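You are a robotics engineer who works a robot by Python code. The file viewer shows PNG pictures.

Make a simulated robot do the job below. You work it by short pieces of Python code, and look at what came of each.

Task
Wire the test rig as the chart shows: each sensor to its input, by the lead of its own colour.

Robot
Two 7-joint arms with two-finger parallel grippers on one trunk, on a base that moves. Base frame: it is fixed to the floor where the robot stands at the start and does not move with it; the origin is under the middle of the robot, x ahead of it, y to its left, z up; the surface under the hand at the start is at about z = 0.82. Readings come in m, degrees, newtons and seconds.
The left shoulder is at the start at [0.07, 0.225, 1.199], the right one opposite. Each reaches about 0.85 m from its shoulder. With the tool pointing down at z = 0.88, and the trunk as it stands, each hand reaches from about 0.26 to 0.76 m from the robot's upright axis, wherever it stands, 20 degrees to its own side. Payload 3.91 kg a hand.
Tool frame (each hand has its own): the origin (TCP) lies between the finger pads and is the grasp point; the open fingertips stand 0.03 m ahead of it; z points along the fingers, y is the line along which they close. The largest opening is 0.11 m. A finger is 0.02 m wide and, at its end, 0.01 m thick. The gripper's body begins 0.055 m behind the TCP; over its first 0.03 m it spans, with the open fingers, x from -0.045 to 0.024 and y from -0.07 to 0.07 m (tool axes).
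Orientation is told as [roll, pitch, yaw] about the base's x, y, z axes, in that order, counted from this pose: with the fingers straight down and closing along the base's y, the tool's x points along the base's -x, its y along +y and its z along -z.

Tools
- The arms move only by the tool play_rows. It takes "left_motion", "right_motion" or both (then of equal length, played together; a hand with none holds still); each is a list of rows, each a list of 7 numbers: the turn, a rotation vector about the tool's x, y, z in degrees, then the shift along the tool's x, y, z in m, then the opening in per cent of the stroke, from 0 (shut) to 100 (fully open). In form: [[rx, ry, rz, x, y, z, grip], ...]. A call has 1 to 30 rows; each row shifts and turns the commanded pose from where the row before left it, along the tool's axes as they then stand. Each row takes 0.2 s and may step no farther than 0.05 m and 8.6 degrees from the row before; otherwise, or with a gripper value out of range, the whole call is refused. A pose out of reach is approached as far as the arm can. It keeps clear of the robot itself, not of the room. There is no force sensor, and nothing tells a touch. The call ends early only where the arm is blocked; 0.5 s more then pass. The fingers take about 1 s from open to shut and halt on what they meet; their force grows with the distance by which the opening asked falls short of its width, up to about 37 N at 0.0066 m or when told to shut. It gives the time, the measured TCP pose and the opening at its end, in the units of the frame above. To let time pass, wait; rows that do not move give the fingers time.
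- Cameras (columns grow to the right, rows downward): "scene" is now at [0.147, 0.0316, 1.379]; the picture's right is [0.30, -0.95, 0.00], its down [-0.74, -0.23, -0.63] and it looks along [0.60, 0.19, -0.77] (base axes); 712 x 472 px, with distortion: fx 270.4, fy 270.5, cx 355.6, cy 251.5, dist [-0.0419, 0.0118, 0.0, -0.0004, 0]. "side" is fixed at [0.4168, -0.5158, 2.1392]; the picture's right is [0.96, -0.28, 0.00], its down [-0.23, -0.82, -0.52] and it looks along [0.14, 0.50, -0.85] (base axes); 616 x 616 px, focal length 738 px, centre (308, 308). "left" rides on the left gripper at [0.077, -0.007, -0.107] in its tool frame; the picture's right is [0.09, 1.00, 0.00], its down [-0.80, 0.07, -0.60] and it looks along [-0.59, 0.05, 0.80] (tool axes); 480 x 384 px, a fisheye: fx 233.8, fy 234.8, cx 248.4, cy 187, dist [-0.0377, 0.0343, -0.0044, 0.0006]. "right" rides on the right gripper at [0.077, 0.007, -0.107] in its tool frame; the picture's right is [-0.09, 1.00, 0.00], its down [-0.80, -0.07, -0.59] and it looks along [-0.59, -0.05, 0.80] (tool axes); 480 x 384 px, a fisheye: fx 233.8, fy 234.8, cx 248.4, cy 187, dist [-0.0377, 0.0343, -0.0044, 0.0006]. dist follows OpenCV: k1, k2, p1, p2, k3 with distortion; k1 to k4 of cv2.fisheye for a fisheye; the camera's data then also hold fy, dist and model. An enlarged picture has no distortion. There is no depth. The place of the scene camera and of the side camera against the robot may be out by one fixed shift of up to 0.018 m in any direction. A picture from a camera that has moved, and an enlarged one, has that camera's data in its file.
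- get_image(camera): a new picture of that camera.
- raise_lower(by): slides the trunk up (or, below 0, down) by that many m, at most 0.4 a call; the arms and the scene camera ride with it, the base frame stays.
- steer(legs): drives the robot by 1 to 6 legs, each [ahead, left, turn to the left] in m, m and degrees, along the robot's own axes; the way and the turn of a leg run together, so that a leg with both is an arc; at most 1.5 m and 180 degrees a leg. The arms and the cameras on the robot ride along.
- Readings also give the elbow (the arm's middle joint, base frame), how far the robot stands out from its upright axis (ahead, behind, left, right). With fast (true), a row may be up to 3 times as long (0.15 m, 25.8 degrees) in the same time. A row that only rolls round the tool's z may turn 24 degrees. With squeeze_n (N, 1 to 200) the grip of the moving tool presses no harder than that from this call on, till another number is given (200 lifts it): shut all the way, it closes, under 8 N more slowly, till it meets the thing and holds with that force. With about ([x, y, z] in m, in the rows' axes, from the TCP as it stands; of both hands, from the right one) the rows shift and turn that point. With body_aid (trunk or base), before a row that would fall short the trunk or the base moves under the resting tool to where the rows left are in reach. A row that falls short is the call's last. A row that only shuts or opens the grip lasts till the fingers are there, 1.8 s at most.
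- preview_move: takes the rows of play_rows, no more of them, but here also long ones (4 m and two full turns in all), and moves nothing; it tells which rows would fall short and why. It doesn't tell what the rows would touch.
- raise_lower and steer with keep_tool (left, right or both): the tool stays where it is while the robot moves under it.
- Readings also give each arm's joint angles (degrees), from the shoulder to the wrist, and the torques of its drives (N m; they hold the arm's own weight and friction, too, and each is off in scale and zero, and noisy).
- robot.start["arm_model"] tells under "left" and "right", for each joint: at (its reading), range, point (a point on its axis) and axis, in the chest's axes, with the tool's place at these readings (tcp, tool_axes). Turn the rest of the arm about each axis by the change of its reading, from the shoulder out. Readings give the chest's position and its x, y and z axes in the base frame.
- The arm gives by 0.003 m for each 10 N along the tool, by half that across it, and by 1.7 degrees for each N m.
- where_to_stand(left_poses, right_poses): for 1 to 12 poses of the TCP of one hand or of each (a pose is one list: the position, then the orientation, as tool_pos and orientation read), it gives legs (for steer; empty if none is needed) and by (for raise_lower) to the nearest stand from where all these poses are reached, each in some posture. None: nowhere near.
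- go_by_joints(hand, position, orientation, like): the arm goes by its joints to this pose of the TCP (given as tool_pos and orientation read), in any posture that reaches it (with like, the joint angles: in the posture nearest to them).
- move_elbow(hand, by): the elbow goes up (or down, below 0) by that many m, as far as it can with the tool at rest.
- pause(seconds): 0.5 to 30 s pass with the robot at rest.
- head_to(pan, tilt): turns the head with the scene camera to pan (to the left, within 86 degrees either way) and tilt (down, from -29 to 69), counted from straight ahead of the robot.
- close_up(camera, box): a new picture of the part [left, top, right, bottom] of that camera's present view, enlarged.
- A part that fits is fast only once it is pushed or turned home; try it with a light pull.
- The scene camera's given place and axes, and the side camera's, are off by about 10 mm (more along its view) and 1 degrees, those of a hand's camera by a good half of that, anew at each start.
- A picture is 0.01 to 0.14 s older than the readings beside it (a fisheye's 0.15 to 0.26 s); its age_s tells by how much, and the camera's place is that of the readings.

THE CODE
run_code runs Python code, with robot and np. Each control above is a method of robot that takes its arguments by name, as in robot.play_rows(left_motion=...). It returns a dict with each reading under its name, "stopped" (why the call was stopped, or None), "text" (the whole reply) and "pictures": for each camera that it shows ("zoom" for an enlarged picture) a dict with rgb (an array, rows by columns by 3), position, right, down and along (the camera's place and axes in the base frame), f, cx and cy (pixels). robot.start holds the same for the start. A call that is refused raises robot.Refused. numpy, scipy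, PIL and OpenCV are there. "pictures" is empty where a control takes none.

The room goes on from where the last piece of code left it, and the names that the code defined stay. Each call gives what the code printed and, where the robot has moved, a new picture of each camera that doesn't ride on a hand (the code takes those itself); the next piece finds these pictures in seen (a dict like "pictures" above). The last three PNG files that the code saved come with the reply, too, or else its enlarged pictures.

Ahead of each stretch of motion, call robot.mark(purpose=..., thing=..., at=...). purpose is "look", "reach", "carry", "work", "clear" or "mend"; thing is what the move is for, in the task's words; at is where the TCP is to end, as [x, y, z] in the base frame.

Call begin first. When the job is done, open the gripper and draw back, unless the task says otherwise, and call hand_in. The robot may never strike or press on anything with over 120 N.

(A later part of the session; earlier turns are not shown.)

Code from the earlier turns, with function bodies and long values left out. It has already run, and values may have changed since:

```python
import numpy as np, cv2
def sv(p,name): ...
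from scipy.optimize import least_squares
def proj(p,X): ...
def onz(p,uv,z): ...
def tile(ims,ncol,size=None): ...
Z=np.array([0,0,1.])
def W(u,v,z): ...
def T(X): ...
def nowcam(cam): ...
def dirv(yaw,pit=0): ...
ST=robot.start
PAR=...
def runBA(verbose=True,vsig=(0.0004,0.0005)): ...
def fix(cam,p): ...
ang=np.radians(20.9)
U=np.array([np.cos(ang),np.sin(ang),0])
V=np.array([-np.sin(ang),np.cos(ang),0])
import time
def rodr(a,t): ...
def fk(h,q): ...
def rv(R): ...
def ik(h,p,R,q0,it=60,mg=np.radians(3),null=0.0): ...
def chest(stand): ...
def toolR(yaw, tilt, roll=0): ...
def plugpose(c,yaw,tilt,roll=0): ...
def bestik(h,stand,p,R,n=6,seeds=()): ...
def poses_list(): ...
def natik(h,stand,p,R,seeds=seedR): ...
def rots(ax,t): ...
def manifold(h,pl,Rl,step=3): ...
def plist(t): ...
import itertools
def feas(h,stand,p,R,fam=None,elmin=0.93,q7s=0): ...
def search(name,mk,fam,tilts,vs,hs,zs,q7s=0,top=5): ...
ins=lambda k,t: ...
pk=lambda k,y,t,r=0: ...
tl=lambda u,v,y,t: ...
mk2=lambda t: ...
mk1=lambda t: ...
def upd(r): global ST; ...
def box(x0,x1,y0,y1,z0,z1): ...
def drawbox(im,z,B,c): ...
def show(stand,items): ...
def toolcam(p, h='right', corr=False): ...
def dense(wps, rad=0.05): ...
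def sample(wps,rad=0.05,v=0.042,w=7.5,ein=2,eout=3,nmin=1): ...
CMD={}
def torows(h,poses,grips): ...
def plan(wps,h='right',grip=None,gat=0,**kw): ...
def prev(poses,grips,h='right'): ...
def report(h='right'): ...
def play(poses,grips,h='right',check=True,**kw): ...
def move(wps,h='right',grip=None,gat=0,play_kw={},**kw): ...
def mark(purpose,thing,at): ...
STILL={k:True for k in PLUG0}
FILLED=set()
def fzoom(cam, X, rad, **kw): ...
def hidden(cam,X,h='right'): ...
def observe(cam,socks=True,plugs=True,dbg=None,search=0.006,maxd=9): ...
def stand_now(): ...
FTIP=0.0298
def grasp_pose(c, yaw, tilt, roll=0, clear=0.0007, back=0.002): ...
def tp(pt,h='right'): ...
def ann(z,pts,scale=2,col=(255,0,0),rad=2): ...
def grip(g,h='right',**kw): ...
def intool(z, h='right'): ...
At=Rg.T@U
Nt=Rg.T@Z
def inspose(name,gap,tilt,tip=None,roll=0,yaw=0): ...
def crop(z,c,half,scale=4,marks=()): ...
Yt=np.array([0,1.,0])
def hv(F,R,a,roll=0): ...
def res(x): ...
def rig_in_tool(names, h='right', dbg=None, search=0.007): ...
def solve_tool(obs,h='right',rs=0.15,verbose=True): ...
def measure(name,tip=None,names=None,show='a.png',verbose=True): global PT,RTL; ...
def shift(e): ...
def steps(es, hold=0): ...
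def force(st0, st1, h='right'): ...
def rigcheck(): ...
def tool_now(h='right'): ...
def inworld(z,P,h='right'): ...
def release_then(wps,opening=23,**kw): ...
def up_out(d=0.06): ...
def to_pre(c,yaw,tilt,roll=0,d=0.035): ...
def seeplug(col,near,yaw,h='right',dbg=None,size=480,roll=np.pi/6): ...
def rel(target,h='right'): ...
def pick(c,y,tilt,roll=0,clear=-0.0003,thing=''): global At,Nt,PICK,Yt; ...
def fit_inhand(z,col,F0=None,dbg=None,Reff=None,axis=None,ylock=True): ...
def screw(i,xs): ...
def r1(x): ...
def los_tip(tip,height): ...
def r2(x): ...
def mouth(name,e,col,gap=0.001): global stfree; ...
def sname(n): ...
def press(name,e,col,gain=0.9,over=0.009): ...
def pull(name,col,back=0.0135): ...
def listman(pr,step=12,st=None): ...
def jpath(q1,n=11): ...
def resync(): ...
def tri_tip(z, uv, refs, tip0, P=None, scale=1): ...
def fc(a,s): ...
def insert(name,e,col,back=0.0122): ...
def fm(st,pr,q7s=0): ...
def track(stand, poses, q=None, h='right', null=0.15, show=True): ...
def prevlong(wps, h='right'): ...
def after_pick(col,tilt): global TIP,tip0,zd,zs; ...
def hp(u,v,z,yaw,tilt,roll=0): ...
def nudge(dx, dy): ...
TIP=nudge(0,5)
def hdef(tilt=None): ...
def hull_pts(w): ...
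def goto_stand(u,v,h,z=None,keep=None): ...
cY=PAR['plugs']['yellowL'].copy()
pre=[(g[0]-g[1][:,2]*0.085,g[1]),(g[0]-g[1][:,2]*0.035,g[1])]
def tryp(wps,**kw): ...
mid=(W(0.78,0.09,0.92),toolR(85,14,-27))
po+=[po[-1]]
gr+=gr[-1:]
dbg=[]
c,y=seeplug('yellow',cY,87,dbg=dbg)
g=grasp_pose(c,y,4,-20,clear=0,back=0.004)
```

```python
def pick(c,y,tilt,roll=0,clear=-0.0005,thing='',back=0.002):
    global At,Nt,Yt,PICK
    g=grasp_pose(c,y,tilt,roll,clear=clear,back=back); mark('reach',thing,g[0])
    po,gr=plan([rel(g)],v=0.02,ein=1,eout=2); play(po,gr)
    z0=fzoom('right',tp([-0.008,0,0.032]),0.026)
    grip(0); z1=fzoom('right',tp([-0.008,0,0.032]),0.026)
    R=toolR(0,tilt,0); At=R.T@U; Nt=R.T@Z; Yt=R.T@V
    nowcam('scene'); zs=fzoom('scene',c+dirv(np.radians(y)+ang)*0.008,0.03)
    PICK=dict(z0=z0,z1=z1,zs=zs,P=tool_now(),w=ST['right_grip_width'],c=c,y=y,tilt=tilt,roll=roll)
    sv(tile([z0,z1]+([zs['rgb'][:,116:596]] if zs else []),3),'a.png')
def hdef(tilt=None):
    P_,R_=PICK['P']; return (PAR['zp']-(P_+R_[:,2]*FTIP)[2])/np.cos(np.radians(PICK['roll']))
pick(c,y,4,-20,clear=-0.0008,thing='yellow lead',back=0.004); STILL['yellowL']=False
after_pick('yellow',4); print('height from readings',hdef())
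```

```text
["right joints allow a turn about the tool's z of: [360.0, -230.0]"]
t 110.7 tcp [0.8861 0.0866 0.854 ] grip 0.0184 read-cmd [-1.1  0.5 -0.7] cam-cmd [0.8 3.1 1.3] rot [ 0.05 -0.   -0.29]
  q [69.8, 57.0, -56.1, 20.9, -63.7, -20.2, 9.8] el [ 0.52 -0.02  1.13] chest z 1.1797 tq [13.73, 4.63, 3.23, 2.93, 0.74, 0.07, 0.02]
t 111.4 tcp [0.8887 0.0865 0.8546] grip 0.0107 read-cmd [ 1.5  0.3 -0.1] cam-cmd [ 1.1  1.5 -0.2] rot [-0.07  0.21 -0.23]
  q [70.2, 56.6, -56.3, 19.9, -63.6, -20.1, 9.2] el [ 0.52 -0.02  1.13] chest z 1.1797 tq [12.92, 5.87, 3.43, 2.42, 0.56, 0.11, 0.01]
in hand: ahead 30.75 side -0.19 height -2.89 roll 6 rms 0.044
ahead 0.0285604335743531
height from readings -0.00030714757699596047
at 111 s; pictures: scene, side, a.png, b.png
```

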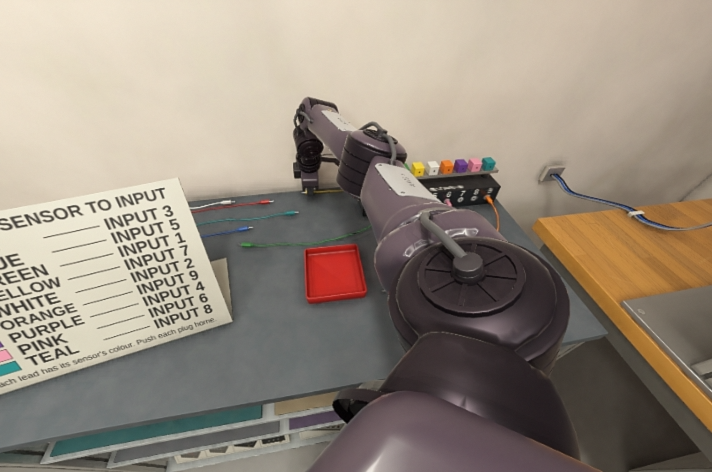

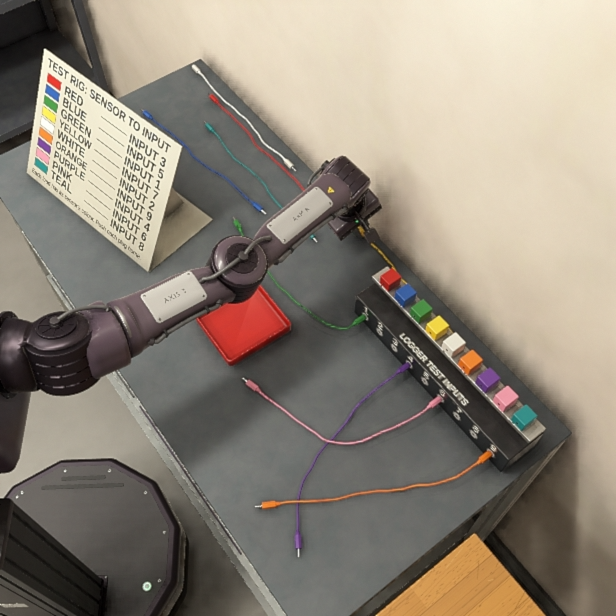

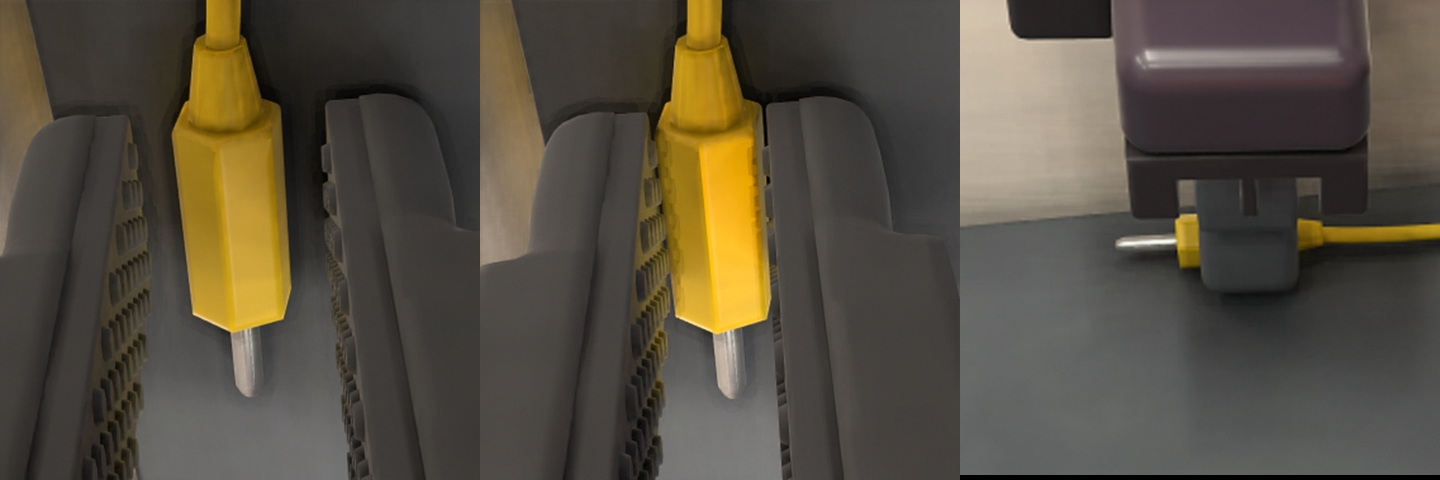

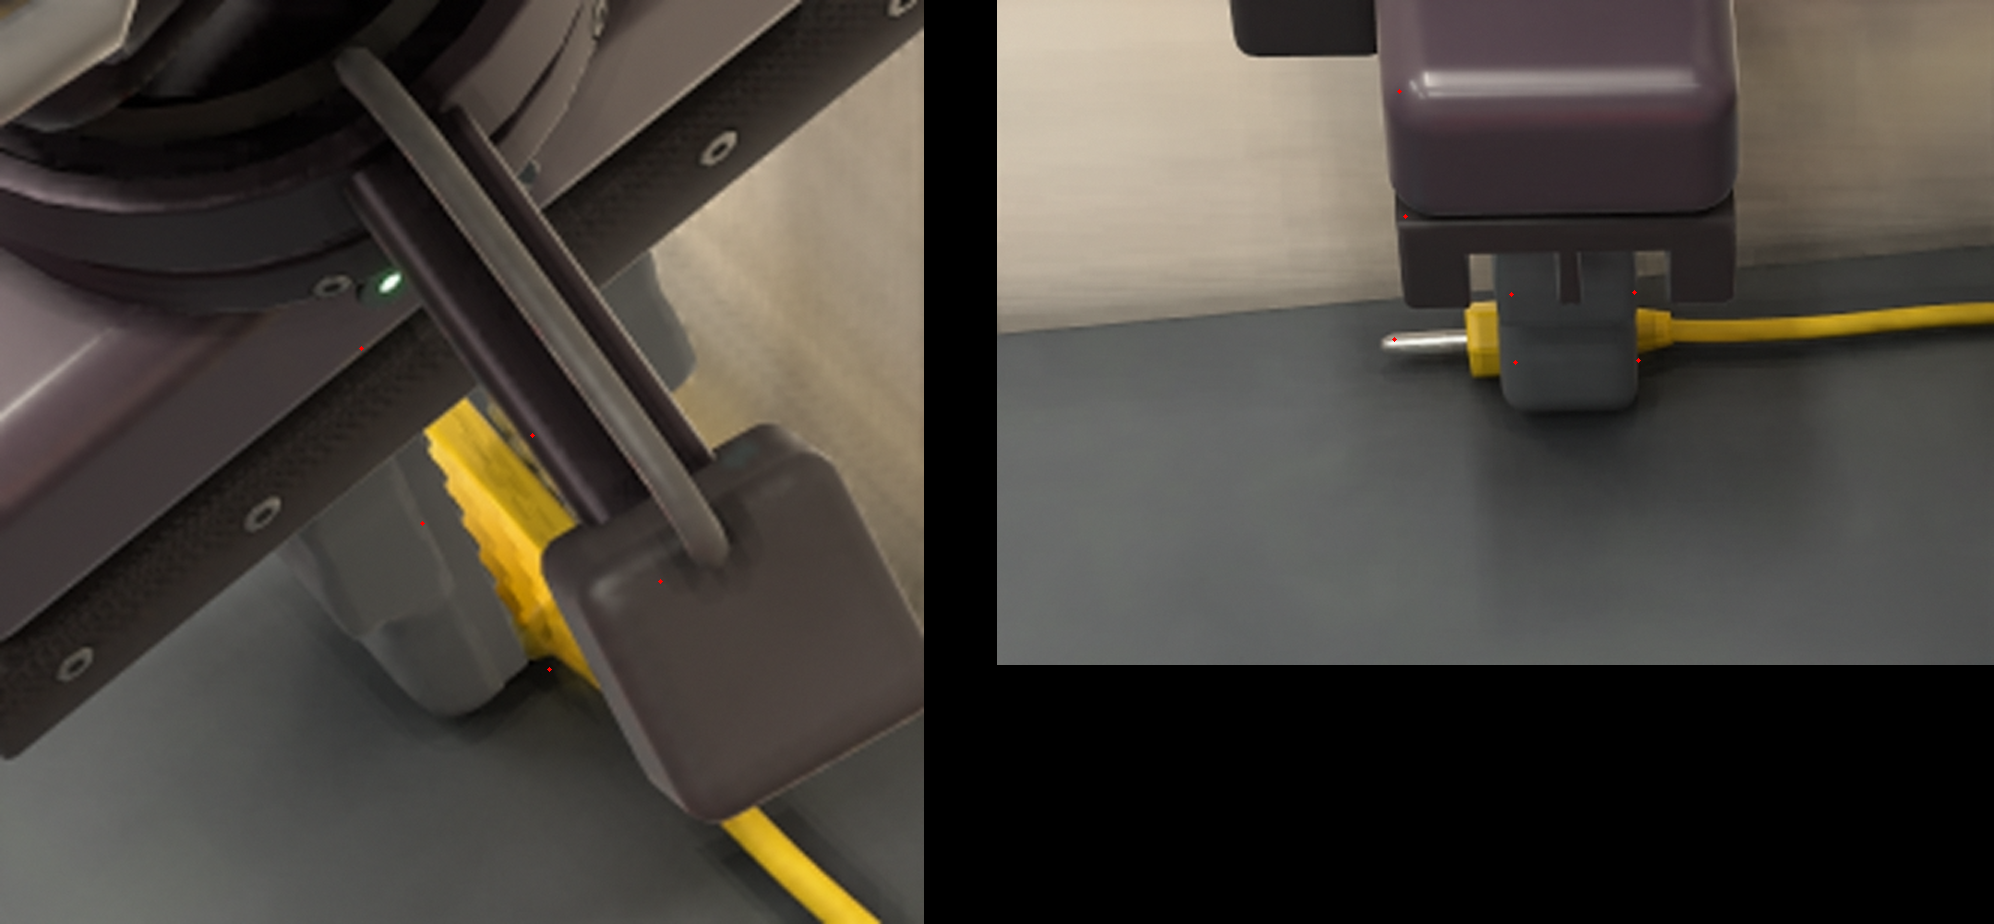

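```python
t1=inspose('I7',0.009,4)
up=[hp(0.878,0.11,0.875,87,4,-20),hp(0.84,0.21,0.97,85,12,-24),hp(0.815,0.16,1.26,85,50,-12),hp(0.70,0.07,1.30,92,64),hp(0.525,-0.04,1.29,108,68)]
down=[hp(0.528,-0.06,1.24,108,66),hp(0.63,-0.22,1.15,65,45),hp(0.675,-0.345,0.97,15,14),(t1[0]-U*0.03+Z*0.015,t1[1]),t1]
print(prevlong(up+down))
po,gr=plan(up,rad=[0,0.03,0.08,0.06,0.08,0],eout=5); print(len(po),prev(po,gr))
q=track(stand_now(),po)
```

```text
right hand would fall short: row 10, 11, 12, 13, 14, 15, 16, 17, 18, 19, 20, 21, 22, 23, 24, 25, 26, 27, 28, 29, 30 (row 10: joint 1, 3, 5 at its end (1 is at the shoulder); short by 0.027 m and 4.0 degrees; another posture of the @[0.76 0.09 1.29]
23 right hand would fall short: row 14, 15, 16, 17, 18, 19, 20, 21, 22, 23 (row 14: joint 1, 3, 5 at its end (1 is at the shoulder); short by 0.027 m and 4.0 degrees; another posture of the arm reaches the last pose; with body_aid the robot looks for a place from which the rows are in reach)
  rows 23 max err 0.2558 min margin 3 (j3, row 12) elbow low [ 0.52 -0.03  1.13] end q [ 167.   82. -144.   61.  -81.   94.   35.]
at 111 s; pictures: scene, side
```

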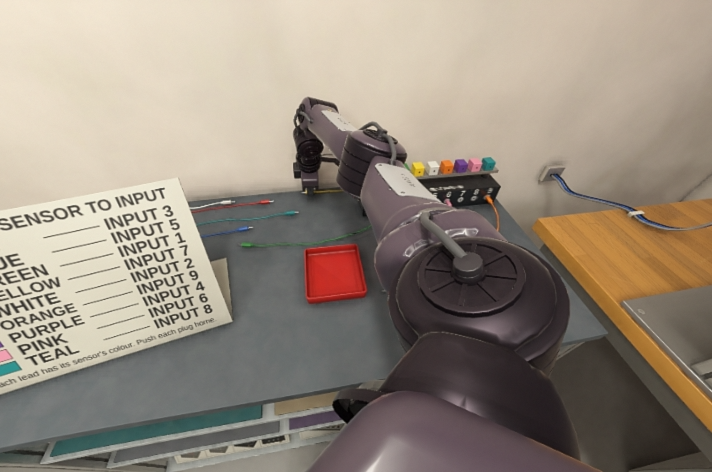

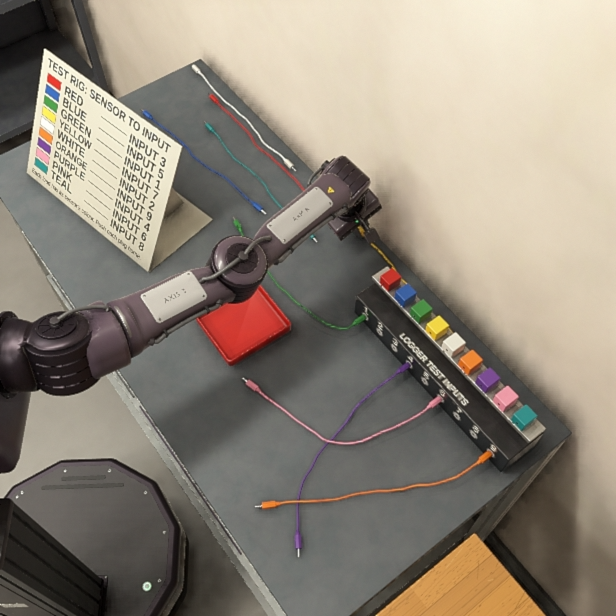

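```python
def ok_(t): return t.startswith('every row')
t0=time.time(); good=[]
for t2,t3,t5,y3,y5 in itertools.product((20,35),(65,85),(80,95),(60,85),(95,110)):
    up=[hp(0.878,0.11,0.875,87,4,-20),hp(0.84,0.21,0.97,(85+y3)/2,t2,-24),hp(0.815,0.16,1.26,y3,t3,-10),hp(0.70,0.07,1.30,(y3+y5)/2,t5),hp(0.525,-0.04,1.29,y5,t5)]
    down=[hp(0.528,-0.06,1.24,y5,t5-8),hp(0.63,-0.22,1.15,60,50),hp(0.675,-0.345,0.97,15,16),(t1[0]-U*0.03+Z*0.015,t1[1]),t1]
    a=prevlong(up+down); po,gr=plan(up,rad=[0,0.03,0.08,0.06,0.08,0],eout=5); b=prev(po,gr)
    print(t2,t3,t5,y3,y5,len(po),ok_(b),'OK' if ok_(a) else a[a.find('('):][:45]+a[a.find('@'):])
print(time.time()-t0)
```

```text
20 65 80 60 95 23 True OK
20 65 80 60 110 24 True (row 17: joint 2 at its end (1 is at the shou@[ 0.56 -0.13  1.23]
20 65 80 85 95 24 False (row 11: joint 1, 5 at its end (1 is at the s@[0.73 0.06 1.29]
20 65 80 85 110 23 False (row 11: joint 1, 5 at its end (1 is at the s@[0.73 0.07 1.29]
20 65 95 60 95 25 True OK
20 65 95 60 110 25 True OK
20 65 95 85 95 24 True OK
20 65 95 85 110 24 False (row 11: joint 1, 5 at its end (1 is at the s@[0.72 0.06 1.29]
20 85 80 60 95 25 True OK
20 85 80 60 110 25 True (row 20: joint 2, 5 at its end (1 is at the s@[ 0.59 -0.19  1.2 ]
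20 85 80 85 95 26 True OK
20 85 80 85 110 26 True (row 17: joint 2 at its end (1 is at the shou@[ 0.55 -0.11  1.24]
20 85 95 60 95 25 True OK
20 85 95 60 110 26 True OK
20 85 95 85 95 26 True OK
20 85 95 85 110 26 True OK
35 65 80 60 95 24 True OK
35 65 80 60 110 24 True (row 17: joint 2 at its end (1 is at the shou@[ 0.56 -0.12  1.23]
35 65 80 85 95 24 False (row 11: joint 1, 5 at its end (1 is at the s@[0.74 0.07 1.29]
35 65 80 85 110 24 False (row 11: joint 1, 5 at its end (1 is at the s@[0.74 0.07 1.29]
35 65 95 60 95 25 True OK
35 65 95 60 110 25 True OK
35 65 95 85 95 25 True OK
35 65 95 85 110 25 False (row 11: joint 1, 5 at its end (1 is at the s@[0.73 0.07 1.29]
35 85 80 60 95 24 True OK
35 85 80 60 110 24 True (row 20: joint 2, 5 at its end (1 is at the s@[ 0.6  -0.2   1.19]
35 85 80 85 95 25 True OK
35 85 80 85 110 25 True (row 17: joint 2 at its end (1 is at the shou@[ 0.55 -0.11  1.24]
35 85 95 60 95 24 True OK
35 85 95 60 110 24 True OK
35 85 95 85 95 25 True OK
35 85 95 85 110 25 True OK
36.808003187179565
at 111 s; pictures: scene, side
```

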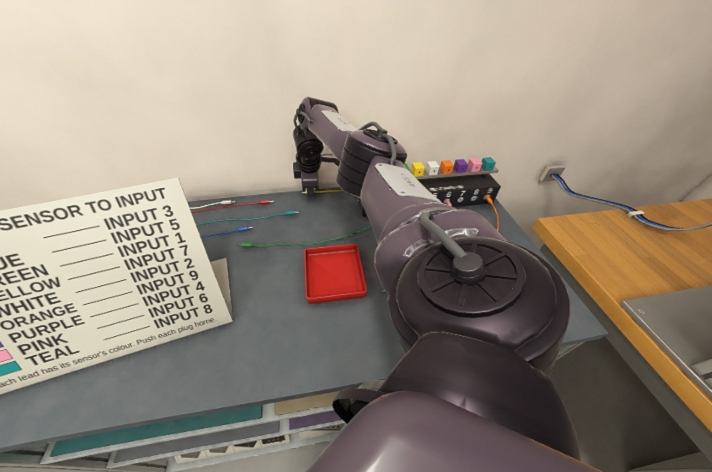

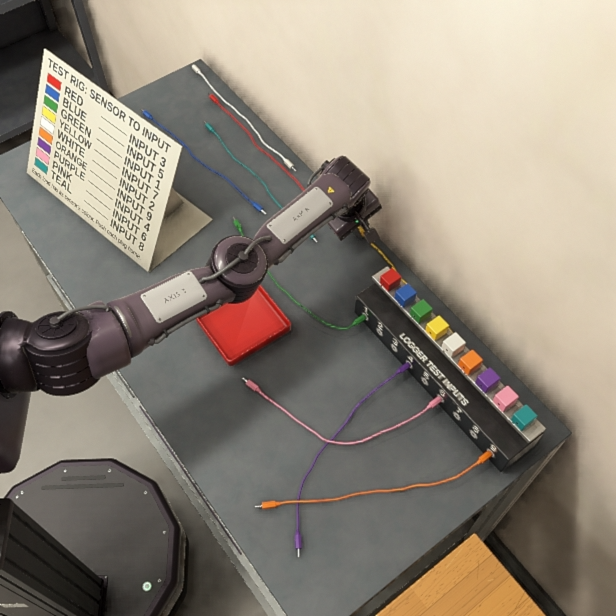

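```python
t2,t3,t5,y3,y5=20,65,80,60,95
up=[hp(0.878,0.11,0.875,87,4,-20),hp(0.84,0.21,0.97,(85+y3)/2,t2,-24),hp(0.815,0.16,1.26,y3,t3,-10),hp(0.70,0.07,1.30,(y3+y5)/2,t5),hp(0.53,-0.055,1.29,y5,t5)]
po,gr=plan(up,rad=[0,0.03,0.08,0.06,0.08,0],eout=6,ein=3); print(len(po))
mark('carry','yellow lead to input 7',t1[0]); play(po,gr)
nowcam('scene'); nowcam('side'); P_,R_=tool_now(); zs=fzoom('scene',P_+R_@(TIP-At*0.02),0.03); zd=fzoom('side',P_+R_@(TIP-At*0.02),0.03)
pts=[P_+R_@fc(a_,s) for a_ in(-1,1) for s in(-1,1)]+[P_+R_@TIP]
zh=fzoom('right',tp([-0.008,0,0.032]),0.026); sv(tile([PICK['z1'],zh],2),'a.png')
sv(tile([ann(zd,pts,1.5)]+([ann(zs,pts,1.4)] if zs else []),2),'b.png')
```

```text
25
["right joints allow a turn about the tool's z of: [120.0, -240.0]"]
t 117.4 tcp [ 0.5328 -0.0843  1.2916] grip 0.0103 read-cmd [ 0.2  0.8 -1.2] cam-cmd [-0.4  2.  -0.9] rot [ 0.12  0.18 -0.15]
  q [87.5, 145.0, -54.9, 100.5, -57.8, 85.4, 65.8] el [ 0.24 -0.32  1.2 ] chest z 1.178 tq [-4.81, 0.03, 7.92, -0.8, 1.0, 0.35, 0.04]
at 118 s; pictures: scene, side, a.png, b.png
```

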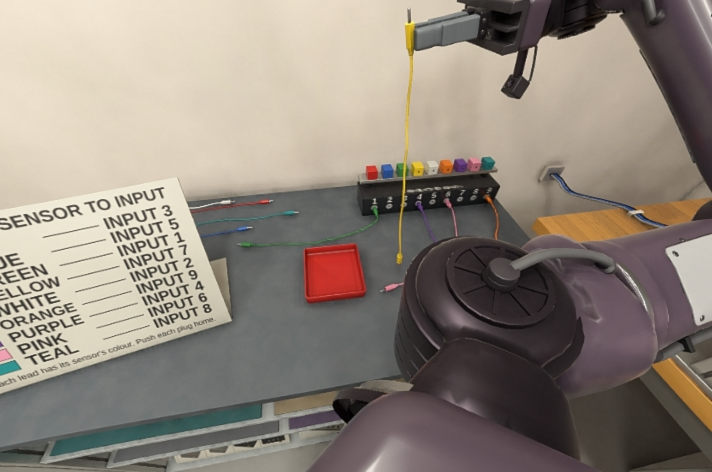

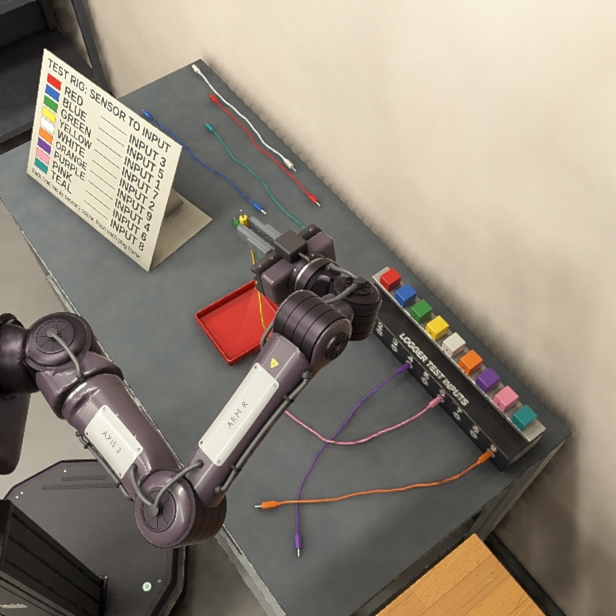

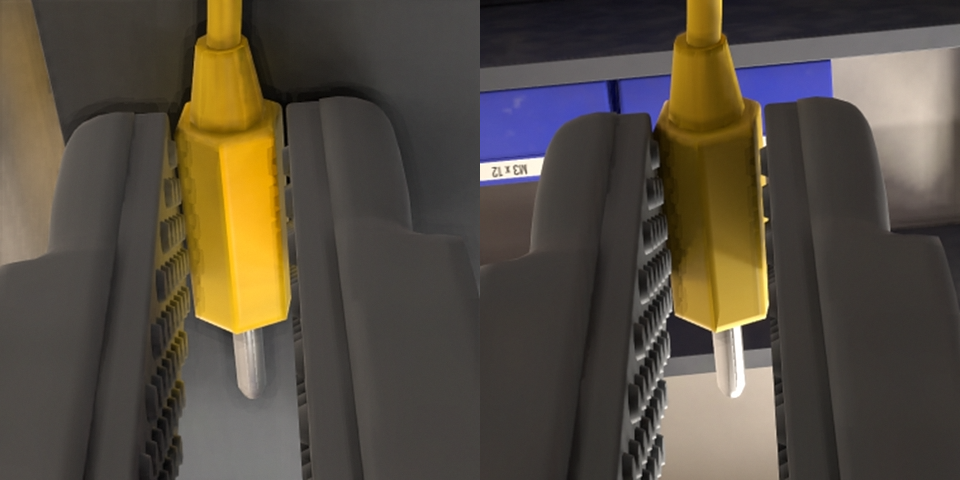

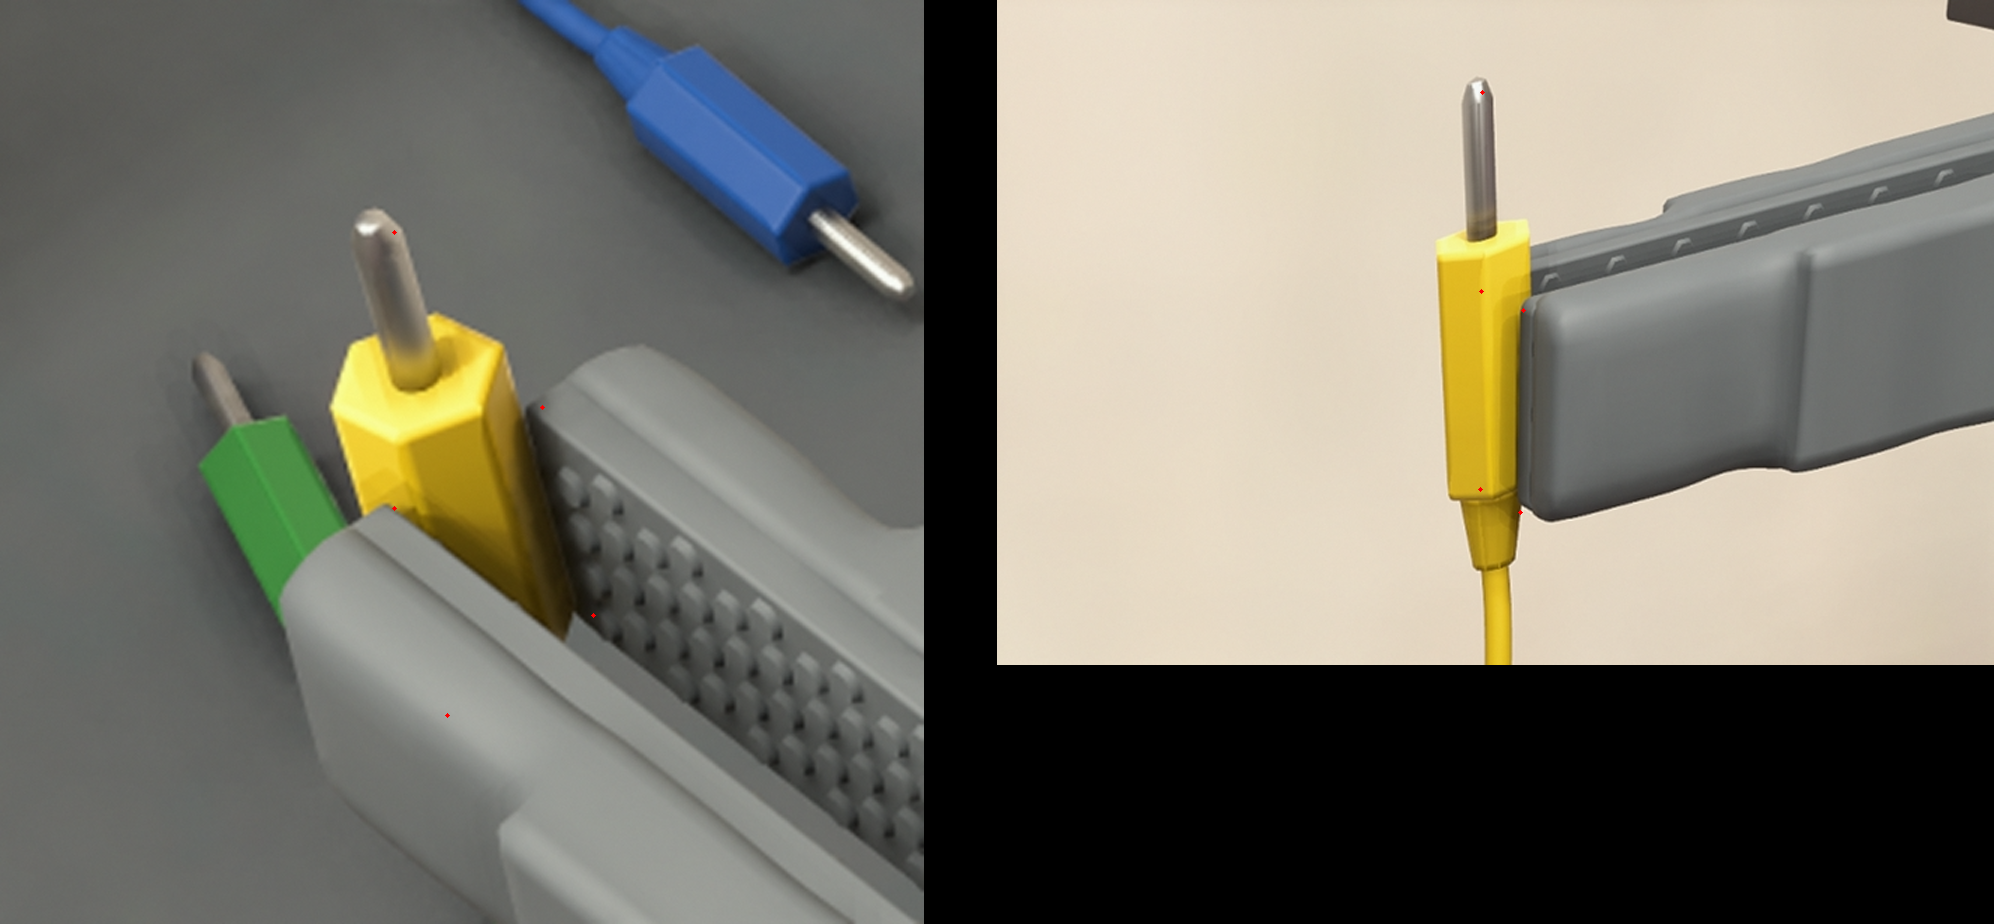

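```python
def fit_axis(views,P,prior_axis=1.5):
    # views: list of (picture, scale, [(distance back from the tip or tool point, pixel)])
    P_,R_=P; ext=[v for v in views if not v[0].get('hand')]
    def rr(x):
        tip=x[:3]; A=At+x[3]*Nt+x[4]*Yt; A/=np.linalg.norm(A); o=[x[3:5]/np.radians(prior_axis)]; k=5
        for z,sc,fs in views:
            pts=np.array([tip-A*f[0] if np.isscalar(f[0]) else f[0] for f in fs]); px=(np.array([f[1] for f in fs],float)+0.5)/sc-0.5
            if z.get('hand'): o.append((np.atleast_2d(proj(z,pts))-px).ravel()/0.7)
            else: o.append((proj(z,P_+pts@R_.T)+x[k:k+2]-px).ravel()/1.5); k+=2
        return np.concatenate(o)
    o=least_squares(rr,np.r_[TIP,0,0,np.zeros(2*len(ext))],x_scale=[1e-3]*3+[0.02]*2+[1]*2*len(ext)); x=o.x; d=x[:3]-[0,0,FTIP]; sd=np.sqrt(np.diag(np.linalg.inv(o.jac.T@o.jac)))
    print('ahead %.2f side %.2f height %.2f pitch %.1f yaw %.1f'%(d@At*1e3,d@Yt*1e3,d@Nt*1e3,np.degrees(x[3]),np.degrees(x[4])),'sd',(sd[:3]*1e3).round(2),np.degrees(sd[3:5]).round(1),'res',o.fun.round(1))
    A=At+x[3]*Nt+x[4]*Yt; return x[:3],A/np.linalg.norm(A)
zht=intool(zh); zht['hand']=True; tipA=fit_inhand(zh,'yellow',F0=TIP-At*0.014); print(proj(zht,tipA))
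tp_,A_=fit_axis([(zht,1,[(0,(252,393.5))]),(zs,1.4,[(0,(480,80)),(0.014,(484,236)),(0.0455,(497,562)),(fc(-1,1),(526,302)),(fc(1,1),(524,507))]),(zd,1.5,[(0,(372,216)),(0.014,(417,376)),(fc(-1,-1),(531,404)),(fc(-1,1),(389,506))])],(P_,R_),prior_axis=3)
sv(crop(zh,(245,350),60,6,[proj(zht,tp_)]),'a.png')
```

```text
in hand: ahead 35.62 side -0.49 height -9.39 roll 8 rms 0.037
[251.0982 389.5491]
ahead 29.35 side -0.03 height -1.20 pitch 1.0 yaw -0.8 sd [0.09 0.08 0.12] [0.4 0.6] res [ 0.3 -0.3  0.5  0.1 -0.7 -0.5  0.3  1.4 -0.1 -0.7  0.5  0.6  0.  -0.8  0.8 -0.5 -0.1  0.2  1.   0.4 -1.7 -0.1]
at 118 s; pictures: a.png
```

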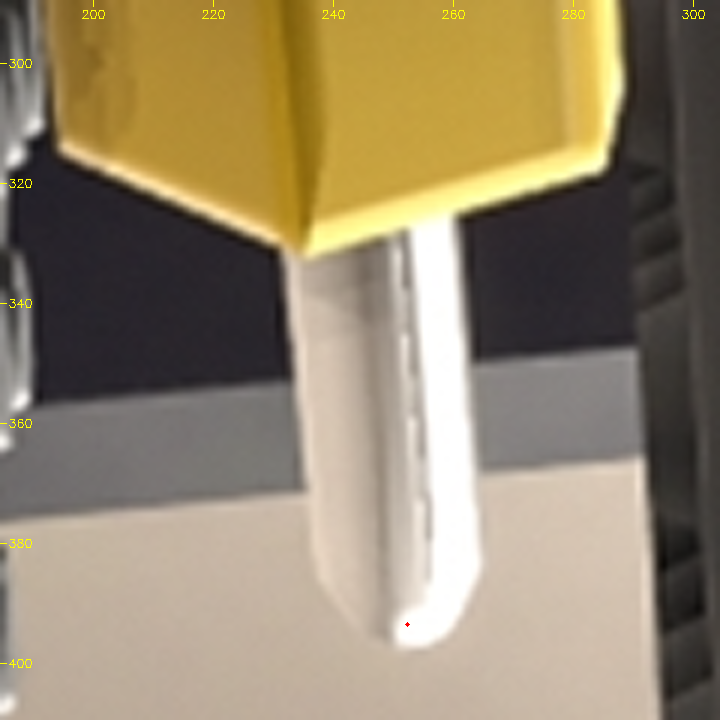

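```python
TIP=tp_; t1=inspose('I7',0.009,4)
print('tail',T(onz(fix('scene',nowcam('scene')),(400,258),0.885)))
down=[hp(0.53,-0.058,1.24,95,72),hp(0.63,-0.215,1.15,60,50),hp(0.675,-0.345,0.97,15,16),(t1[0]-U*0.03+Z*0.015,t1[1]),t1]
po,gr=plan(down,rad=[0,0.025,0.1,0.1,0.02,0],eout=4); po+=[po[-1]]*2; gr+=[0]*2; print(len(po),prev(po,gr))
play(po,gr); stfree=ST
e=measure('I7')
```

```text
tail [ 0.5303 -0.0968  0.885 ]
23 every row is in reach
["right joints allow a turn about the tool's z of: [110.0, -360.0]"]
t 125.2 tcp [ 0.7163 -0.3583  0.8815] grip 0.01 read-cmd [0.2 2.1 0.1] cam-cmd [0.3 2.3 1.1] rot [0.02 0.03 0.1 ]
  q [62.4, 105.2, -98.0, 39.7, -67.0, 31.2, 86.3] el [ 0.44 -0.23  1.2 ] chest z 1.178 tq [-1.01, 8.78, 3.99, -3.21, 0.17, 0.0, -0.03]
seen ['I2', 'I3', 'I5'] res mrad [0.12 0.04 0.06] dp [-0.6  0.7  0.3] dr [-0.03  0.    0.09]
I7 tip-socket (in,left,up) mm [-9.38  3.04  0.93] axis yaw 0.20 pitch -0.02 seen-cmd [-0.37  2.94  0.94]
at 125 s; pictures: scene, side, a.png
```

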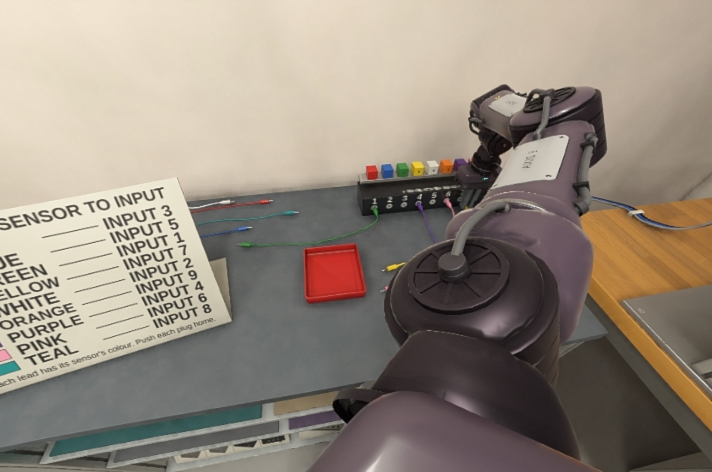

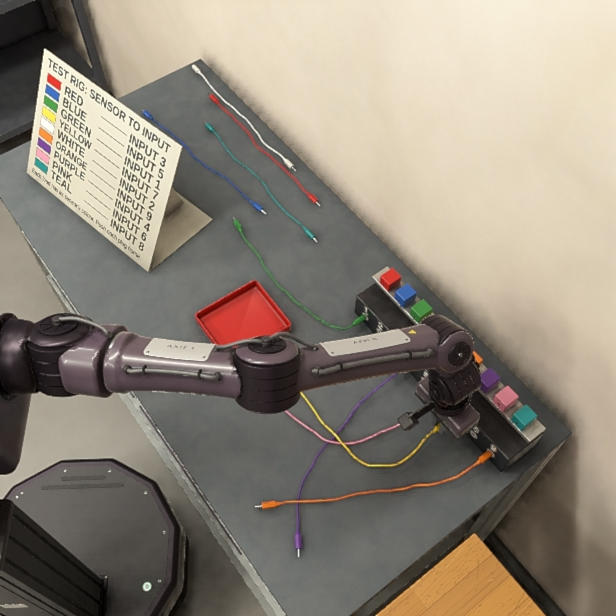

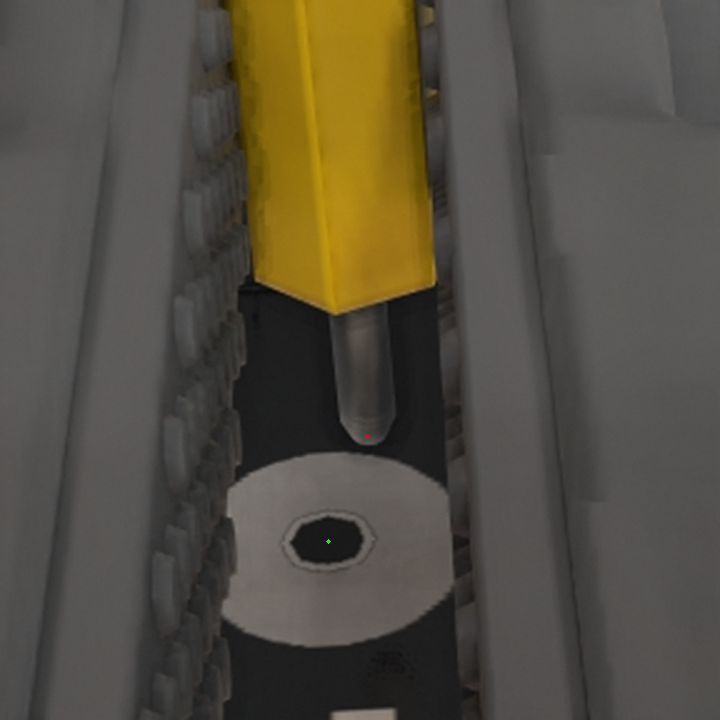

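```python
e3,ok=insert('I7',e,'yellow')
```

```text
["right joints allow a turn about the tool's z of: [100.0, -360.0]"]
t 126.0 tcp [ 0.726  -0.3619  0.8804] grip 0.01 read-cmd [ 1.5  1.6 -0. ] cam-cmd [ 0.9  2.7 -0.1] rot [0.01 0.05 0.31]
  q [60.0, 101.0, -99.2, 33.0, -66.5, 35.5, 85.1] el [ 0.45 -0.21  1.19] chest z 1.178 tq [-0.27, 10.58, 3.03, -3.58, 0.2, -0.05, 0.09]
seen ['I2', 'I3', 'I5'] res mrad [0.23 0.22 0.03] dp [-1.2  0.5  0.1] dr [0.05 0.   0.02]
I7 tip-socket (in,left,up) mm [-0.63 -0.23 -0.9 ] axis yaw 0.24 pitch -0.03 seen-cmd [0.01 2.65 0.04]
["right joints allow a turn about the tool's z of: [90.0, -360.0]"]
t 127.1 tcp [ 0.7299 -0.362   0.881 ] grip 0.01 read-cmd [-1.2  1.2 -0.2] cam-cmd [-1.9  2.8 -0.6] rot [0.07 0.29 0.32]
  q [56.8, 97.8, -98.7, 28.0, -66.9, 38.9, 83.9] el [ 0.46 -0.21  1.19] chest z 1.1781 tq [0.06, 10.73, 3.94, -4.62, 0.72, 0.02, -0.03]
I7 tip-socket (in,left,up) mm [ 4.05 -0.13 -0.42] axis yaw 0.28 pitch -0.19 seen-cmd [-1.85  2.48 -0.2 ]
force [2.1 0.1 3.4]
["right joints allow a turn about the tool's z of: [80.0, -260.0]"]
t 128.5 tcp [ 0.7415 -0.3627  0.8819] grip 0.0095 read-cmd [-6.6  0.5  0.7] cam-cmd [-7.5  2.2  0.2] rot [-0.06  0.97 -0.42]
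  q [54.1, 85.9, -112.8, 10.2, -64.2, 56.6, 85.8] el [ 0.49 -0.16  1.15] chest z 1.1806 tq [3.74, 10.63, 2.68, -7.49, 3.35, 0.1, 0.1]
I7 tip-socket (in,left,up) mm [14.77 -0.18  0.18] axis yaw -0.43 pitch -0.94 seen-cmd [-7.73  2.87  0.81]
force [15.4 -1.2  6.1]
["right joints allow a turn about the tool's z of: [90.0, -360.0]"]
t 129.9 tcp [ 0.7408 -0.3624  0.8809] grip 0.0094 read-cmd [ 4.9  0.8 -0.3] cam-cmd [ 4.   2.  -0.2] rot [ 0.04 -0.55 -0.04]
  q [60.2, 94.1, -102.7, 21.2, -67.9, 40.9, 81.8] el [ 0.47 -0.19  1.18] chest z 1.1805 tq [-1.3, 11.32, 0.23, -3.83, -1.55, 0.02, -0.02]
I7 tip-socket (in,left,up) mm [14.66 -0.02  0.29] axis yaw -0.09 pitch 0.57 seen-cmd [3.54 2.82 0.09]
force [-7.6  0.4  1.8]
HOLDS
at 130 s; pictures: scene, side, a.png
```

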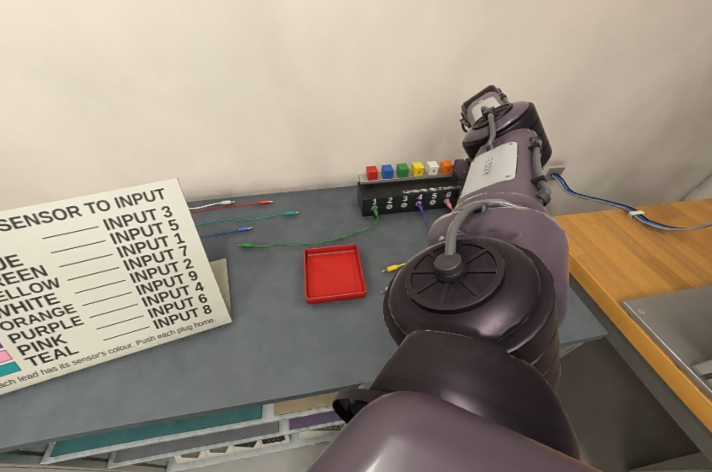

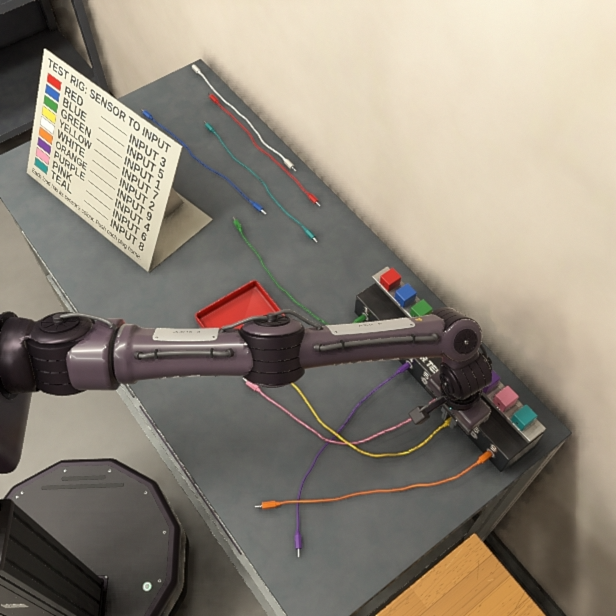

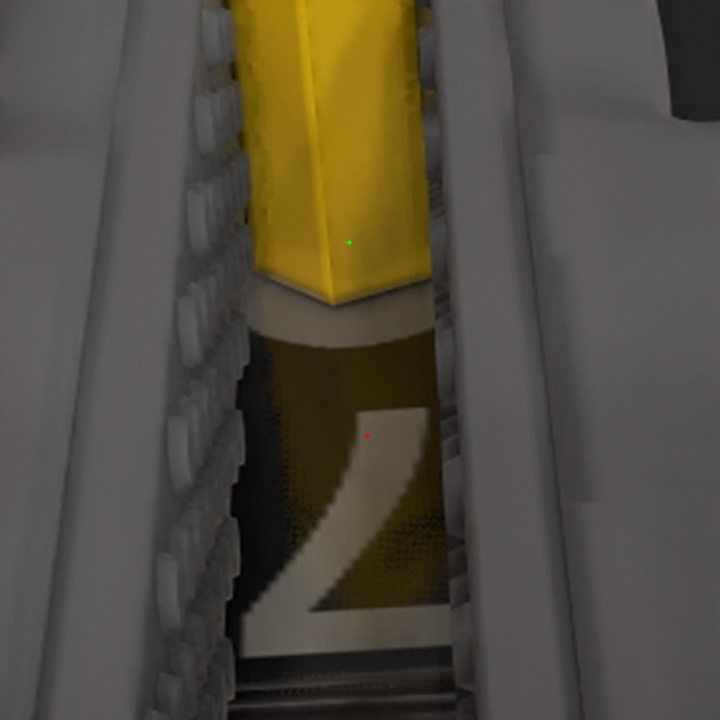

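```python
FILLED.add('I7'); mark('clear','yellow plug in input 7',up_out()[0]); grip(23)
cT=PAR['plugs']['tealR'].copy(); cT[2]=PAR['zp']
def gp(u,v,z,yaw,tilt,roll=0): return plugpose(W(u,v,z),yaw,tilt,roll)
def short(a): return 'OK' if ok_(a) else a[a.find('('):][:50]+a[a.find('@'):]
out=(CMD['right'][0]+Z*0.05-U*0.04,CMD['right'][1])
for tt,rr_ in((15,8),(18,10)):
    g,pre=to_pre(cT,-90,tt,rr_)
    print('short',tt,short(prevlong([out,gp(0.68,-0.05,0.93,-10,35)]+pre+[g])),'|',short(prevlong([out]+pre+[g])))
    for z in(0.93,0.97):
        print('long ',tt,z,short(prevlong([out,gp(0.66,-0.1,z,90,0),gp(0.68,0.06,z,180,0)]+pre+[g])))
```

```text
t 131.0 tcp [ 0.7362 -0.3623  0.8799] grip 0.0256 read-cmd [ 0.3  1.  -1.3] cam-cmd [ 0.8  1.4 -0.9] rot [ 0.29 -0.03 -0.12]
  q [59.2, 93.5, -103.2, 20.5, -68.1, 42.2, 81.7] el [ 0.47 -0.19  1.18] chest z 1.1813 tq [0.64, 11.14, 1.96, -4.53, -0.09, -0.01, -0.16]
short 15 (row 11: joint 5, 7 at its end (1 is at the should@[ 0.69 -0.    0.95] | (row 10: joint 5, 7 at its end (1 is at the should@[ 0.75 -0.04  0.93]
long  15 0.93 (row 29: joint 1, 2 at its end (1 is at the should@[0.79 0.17 0.89]
long  15 0.97 (row 29: joint 1, 2 at its end (1 is at the should@[0.79 0.17 0.89]
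short 18 (row 11: joint 5, 7 at its end (1 is at the should@[0.69 0.   0.95] | (row 9: joint 5, 7 at its end (1 is at the shoulde@[ 0.74 -0.08  0.93]
long  18 0.93 (row 29: joint 1, 2 at its end (1 is at the should@[0.79 0.18 0.89]
long  18 0.97 (row 29: joint 1, 2 at its end (1 is at the should@[0.79 0.18 0.89]
at 131 s; pictures: scene, side
```

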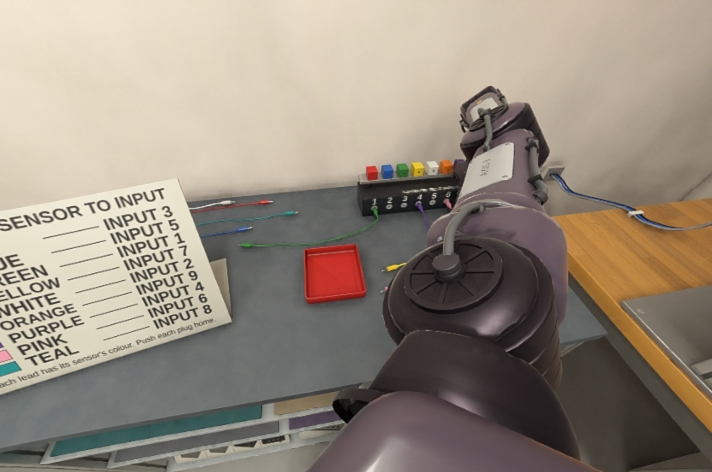

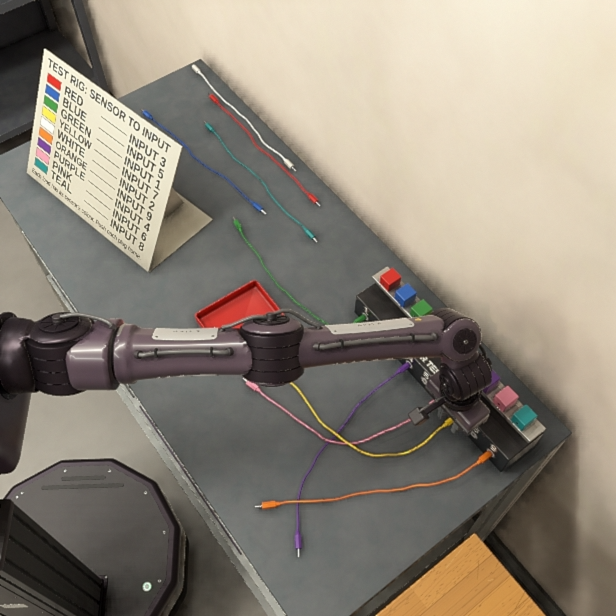

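```python
g,pre=to_pre(cT,-90,15,8)
for lean in (40,55):
  for u1,v1 in((0.70,-0.10),(0.74,0.02),(0.66,-0.2)):
    for u2,v2 in((0.76,0.10),(0.82,0.15)):
        wps=[out,gp(u1,v1,0.93,0,lean),gp(u2,v2,0.92,-90,5,lean)]+pre[1:]+[g]
        po,gr=plan(wps,rad=0.04); print(lean,u1,v1,u2,v2,len(po),short(prevlong(wps)))
```

```text
40 0.7 -0.1 0.76 0.1 28 (row 14: joint 5, 7 at its end (1 is at the should@[0.71 0.01 0.95]
40 0.7 -0.1 0.82 0.15 28 (row 15: joint 1, 5, 7 at its end (1 is at the sho@[0.76 0.05 0.95]
40 0.74 0.02 0.76 0.1 30 (row 16: joint 3, 5, 7 at its end (1 is at the sho@[0.73 0.06 0.95]
40 0.74 0.02 0.82 0.15 30 (row 15: joint 7 at its end (1 is at the shoulder)@[0.75 0.07 0.95]
40 0.66 -0.2 0.76 0.1 27 (row 14: joint 5, 7 at its end (1 is at the should@[ 0.7  -0.01  0.95]
40 0.66 -0.2 0.82 0.15 27 (row 14: joint 5, 7 at its end (1 is at the should@[0.74 0.02 0.95]
55 0.7 -0.1 0.76 0.1 31 (row 20: joint 3, 7 at its end (1 is at the should@[0.73 0.08 0.93]
55 0.7 -0.1 0.82 0.15 31 (row 17: joint 3, 7 at its end (1 is at the should@[0.76 0.08 0.94]
55 0.74 0.02 0.76 0.1 33 (row 19: joint 3, 7 at its end (1 is at the should@[0.73 0.08 0.94]
55 0.74 0.02 0.82 0.15 33 (row 17: joint 3, 7 at its end (1 is at the should@[0.76 0.09 0.94]
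55 0.66 -0.2 0.76 0.1 31 (row 20: joint 3, 7 at its end (1 is at the should@[0.73 0.07 0.93]
55 0.66 -0.2 0.82 0.15 31 (row 18: joint 3, 7 at its end (1 is at the should@[0.76 0.07 0.94]
at 131 s; pictures: scene, side
```

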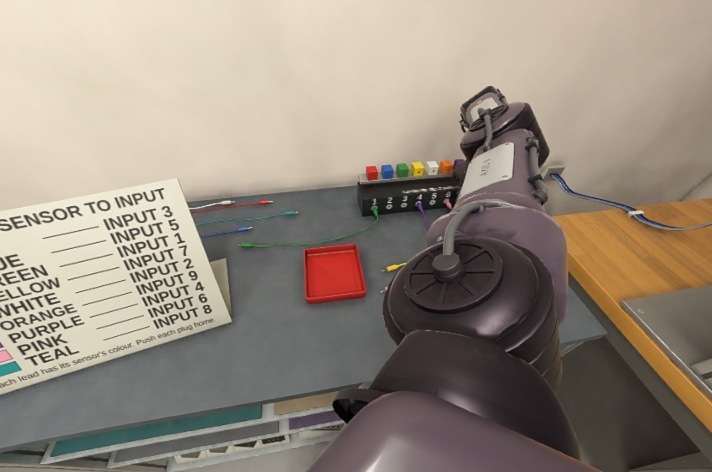

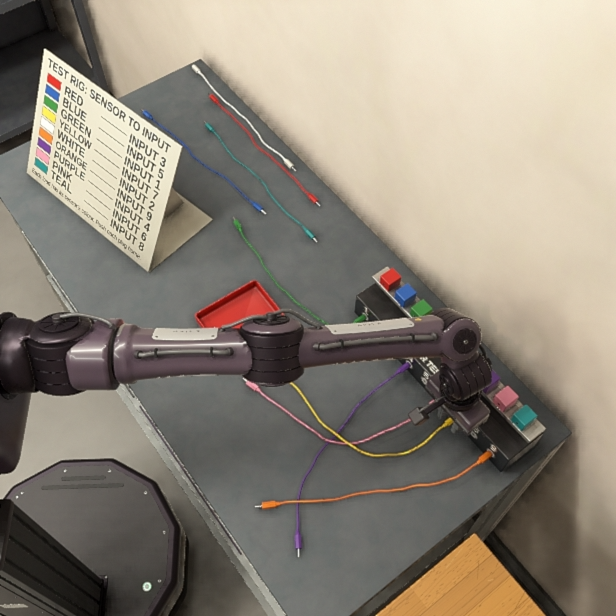

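```python
listman(grasp_pose(cT,-90,15,8),step=15); print()
A_=gp(0.66,-0.12,0.98,0,40); listman(A_,step=30); print()
B_=gp(0.74,0.13,0.94,-70,15,25); listman(B_,step=30)
print(short(prevlong([out,A_])))
```

```text
[  68.   40.  -21.   16.  -74.  -72. -171.] [0.51 0.05 1.11]
[  90.   33. -146.   24.  -70.   35. -126.] [0.5  0.1  1.16]
[100.  19. 140.  49.  30.  49. -36.] [0.48 0.14 1.22]
[ 95.  18. 130.  42.  47.  46. -21.] [0.48 0.15 1.19]
[ 90.  20. 120.  33.  62.  39.  -6.] [0.48 0.14 1.17]
[ 85.  26. 112.  16.  74.  33.   9.] [0.5  0.11 1.15]
[ 60.  25.   1.  24.  70. -84.  54.] [0.47 0.11 1.06]
[ 51.  28.  -5.  37.  57. -95.  69.] [0.47 0.08 1.03]
[ 45.  30.  -2.  45.  41. -98.  84.] [0.46 0.06 1.01]
[ 42.  31.   2.  50.  24. -99.  99.] [0.46 0.04 1.  ]
[ 40.  31.   7.  53.   6. -99. 114.] [0.46 0.04 1.  ]
[ 41.  31.  11.  52. -13. -99. 129.] [0.46 0.04 1.  ]
[ 43.  32.  14.  49. -30. -99. 144.] [0.47 0.04 1.01]
[ 47.  34.  13.  42. -47. -97. 159.] [0.48 0.04 1.03]

[  -8.   18.   59.  129.   59. -107.  -51.] [ 0.3  -0.11  0.9 ]
[  23.    2.   80.  132.  -11. -102.  -21.] [0.32 0.06 0.91]
[ 83. 142. -82. 129. -59. -20. 129.] [ 0.26 -0.32  1.21]

[110. -15. 111. 100.  43.   7. -51.] [0.34 0.24 1.28]
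[  16.   43.    1.   98.   55. -111.   69.] [ 0.44 -0.07  0.98]
[  15.   29.   20.  102.    5. -106.   99.] [ 0.4  -0.04  0.94]
[  24.   19.   34.  100.  -43. -109.  129.] [0.39 0.02 0.93]
[ -31.  132.    2.   98.  -55.    2. -111.] [ 0.48 -0.05  1.34]
OK
at 131 s; pictures: scene, side
```

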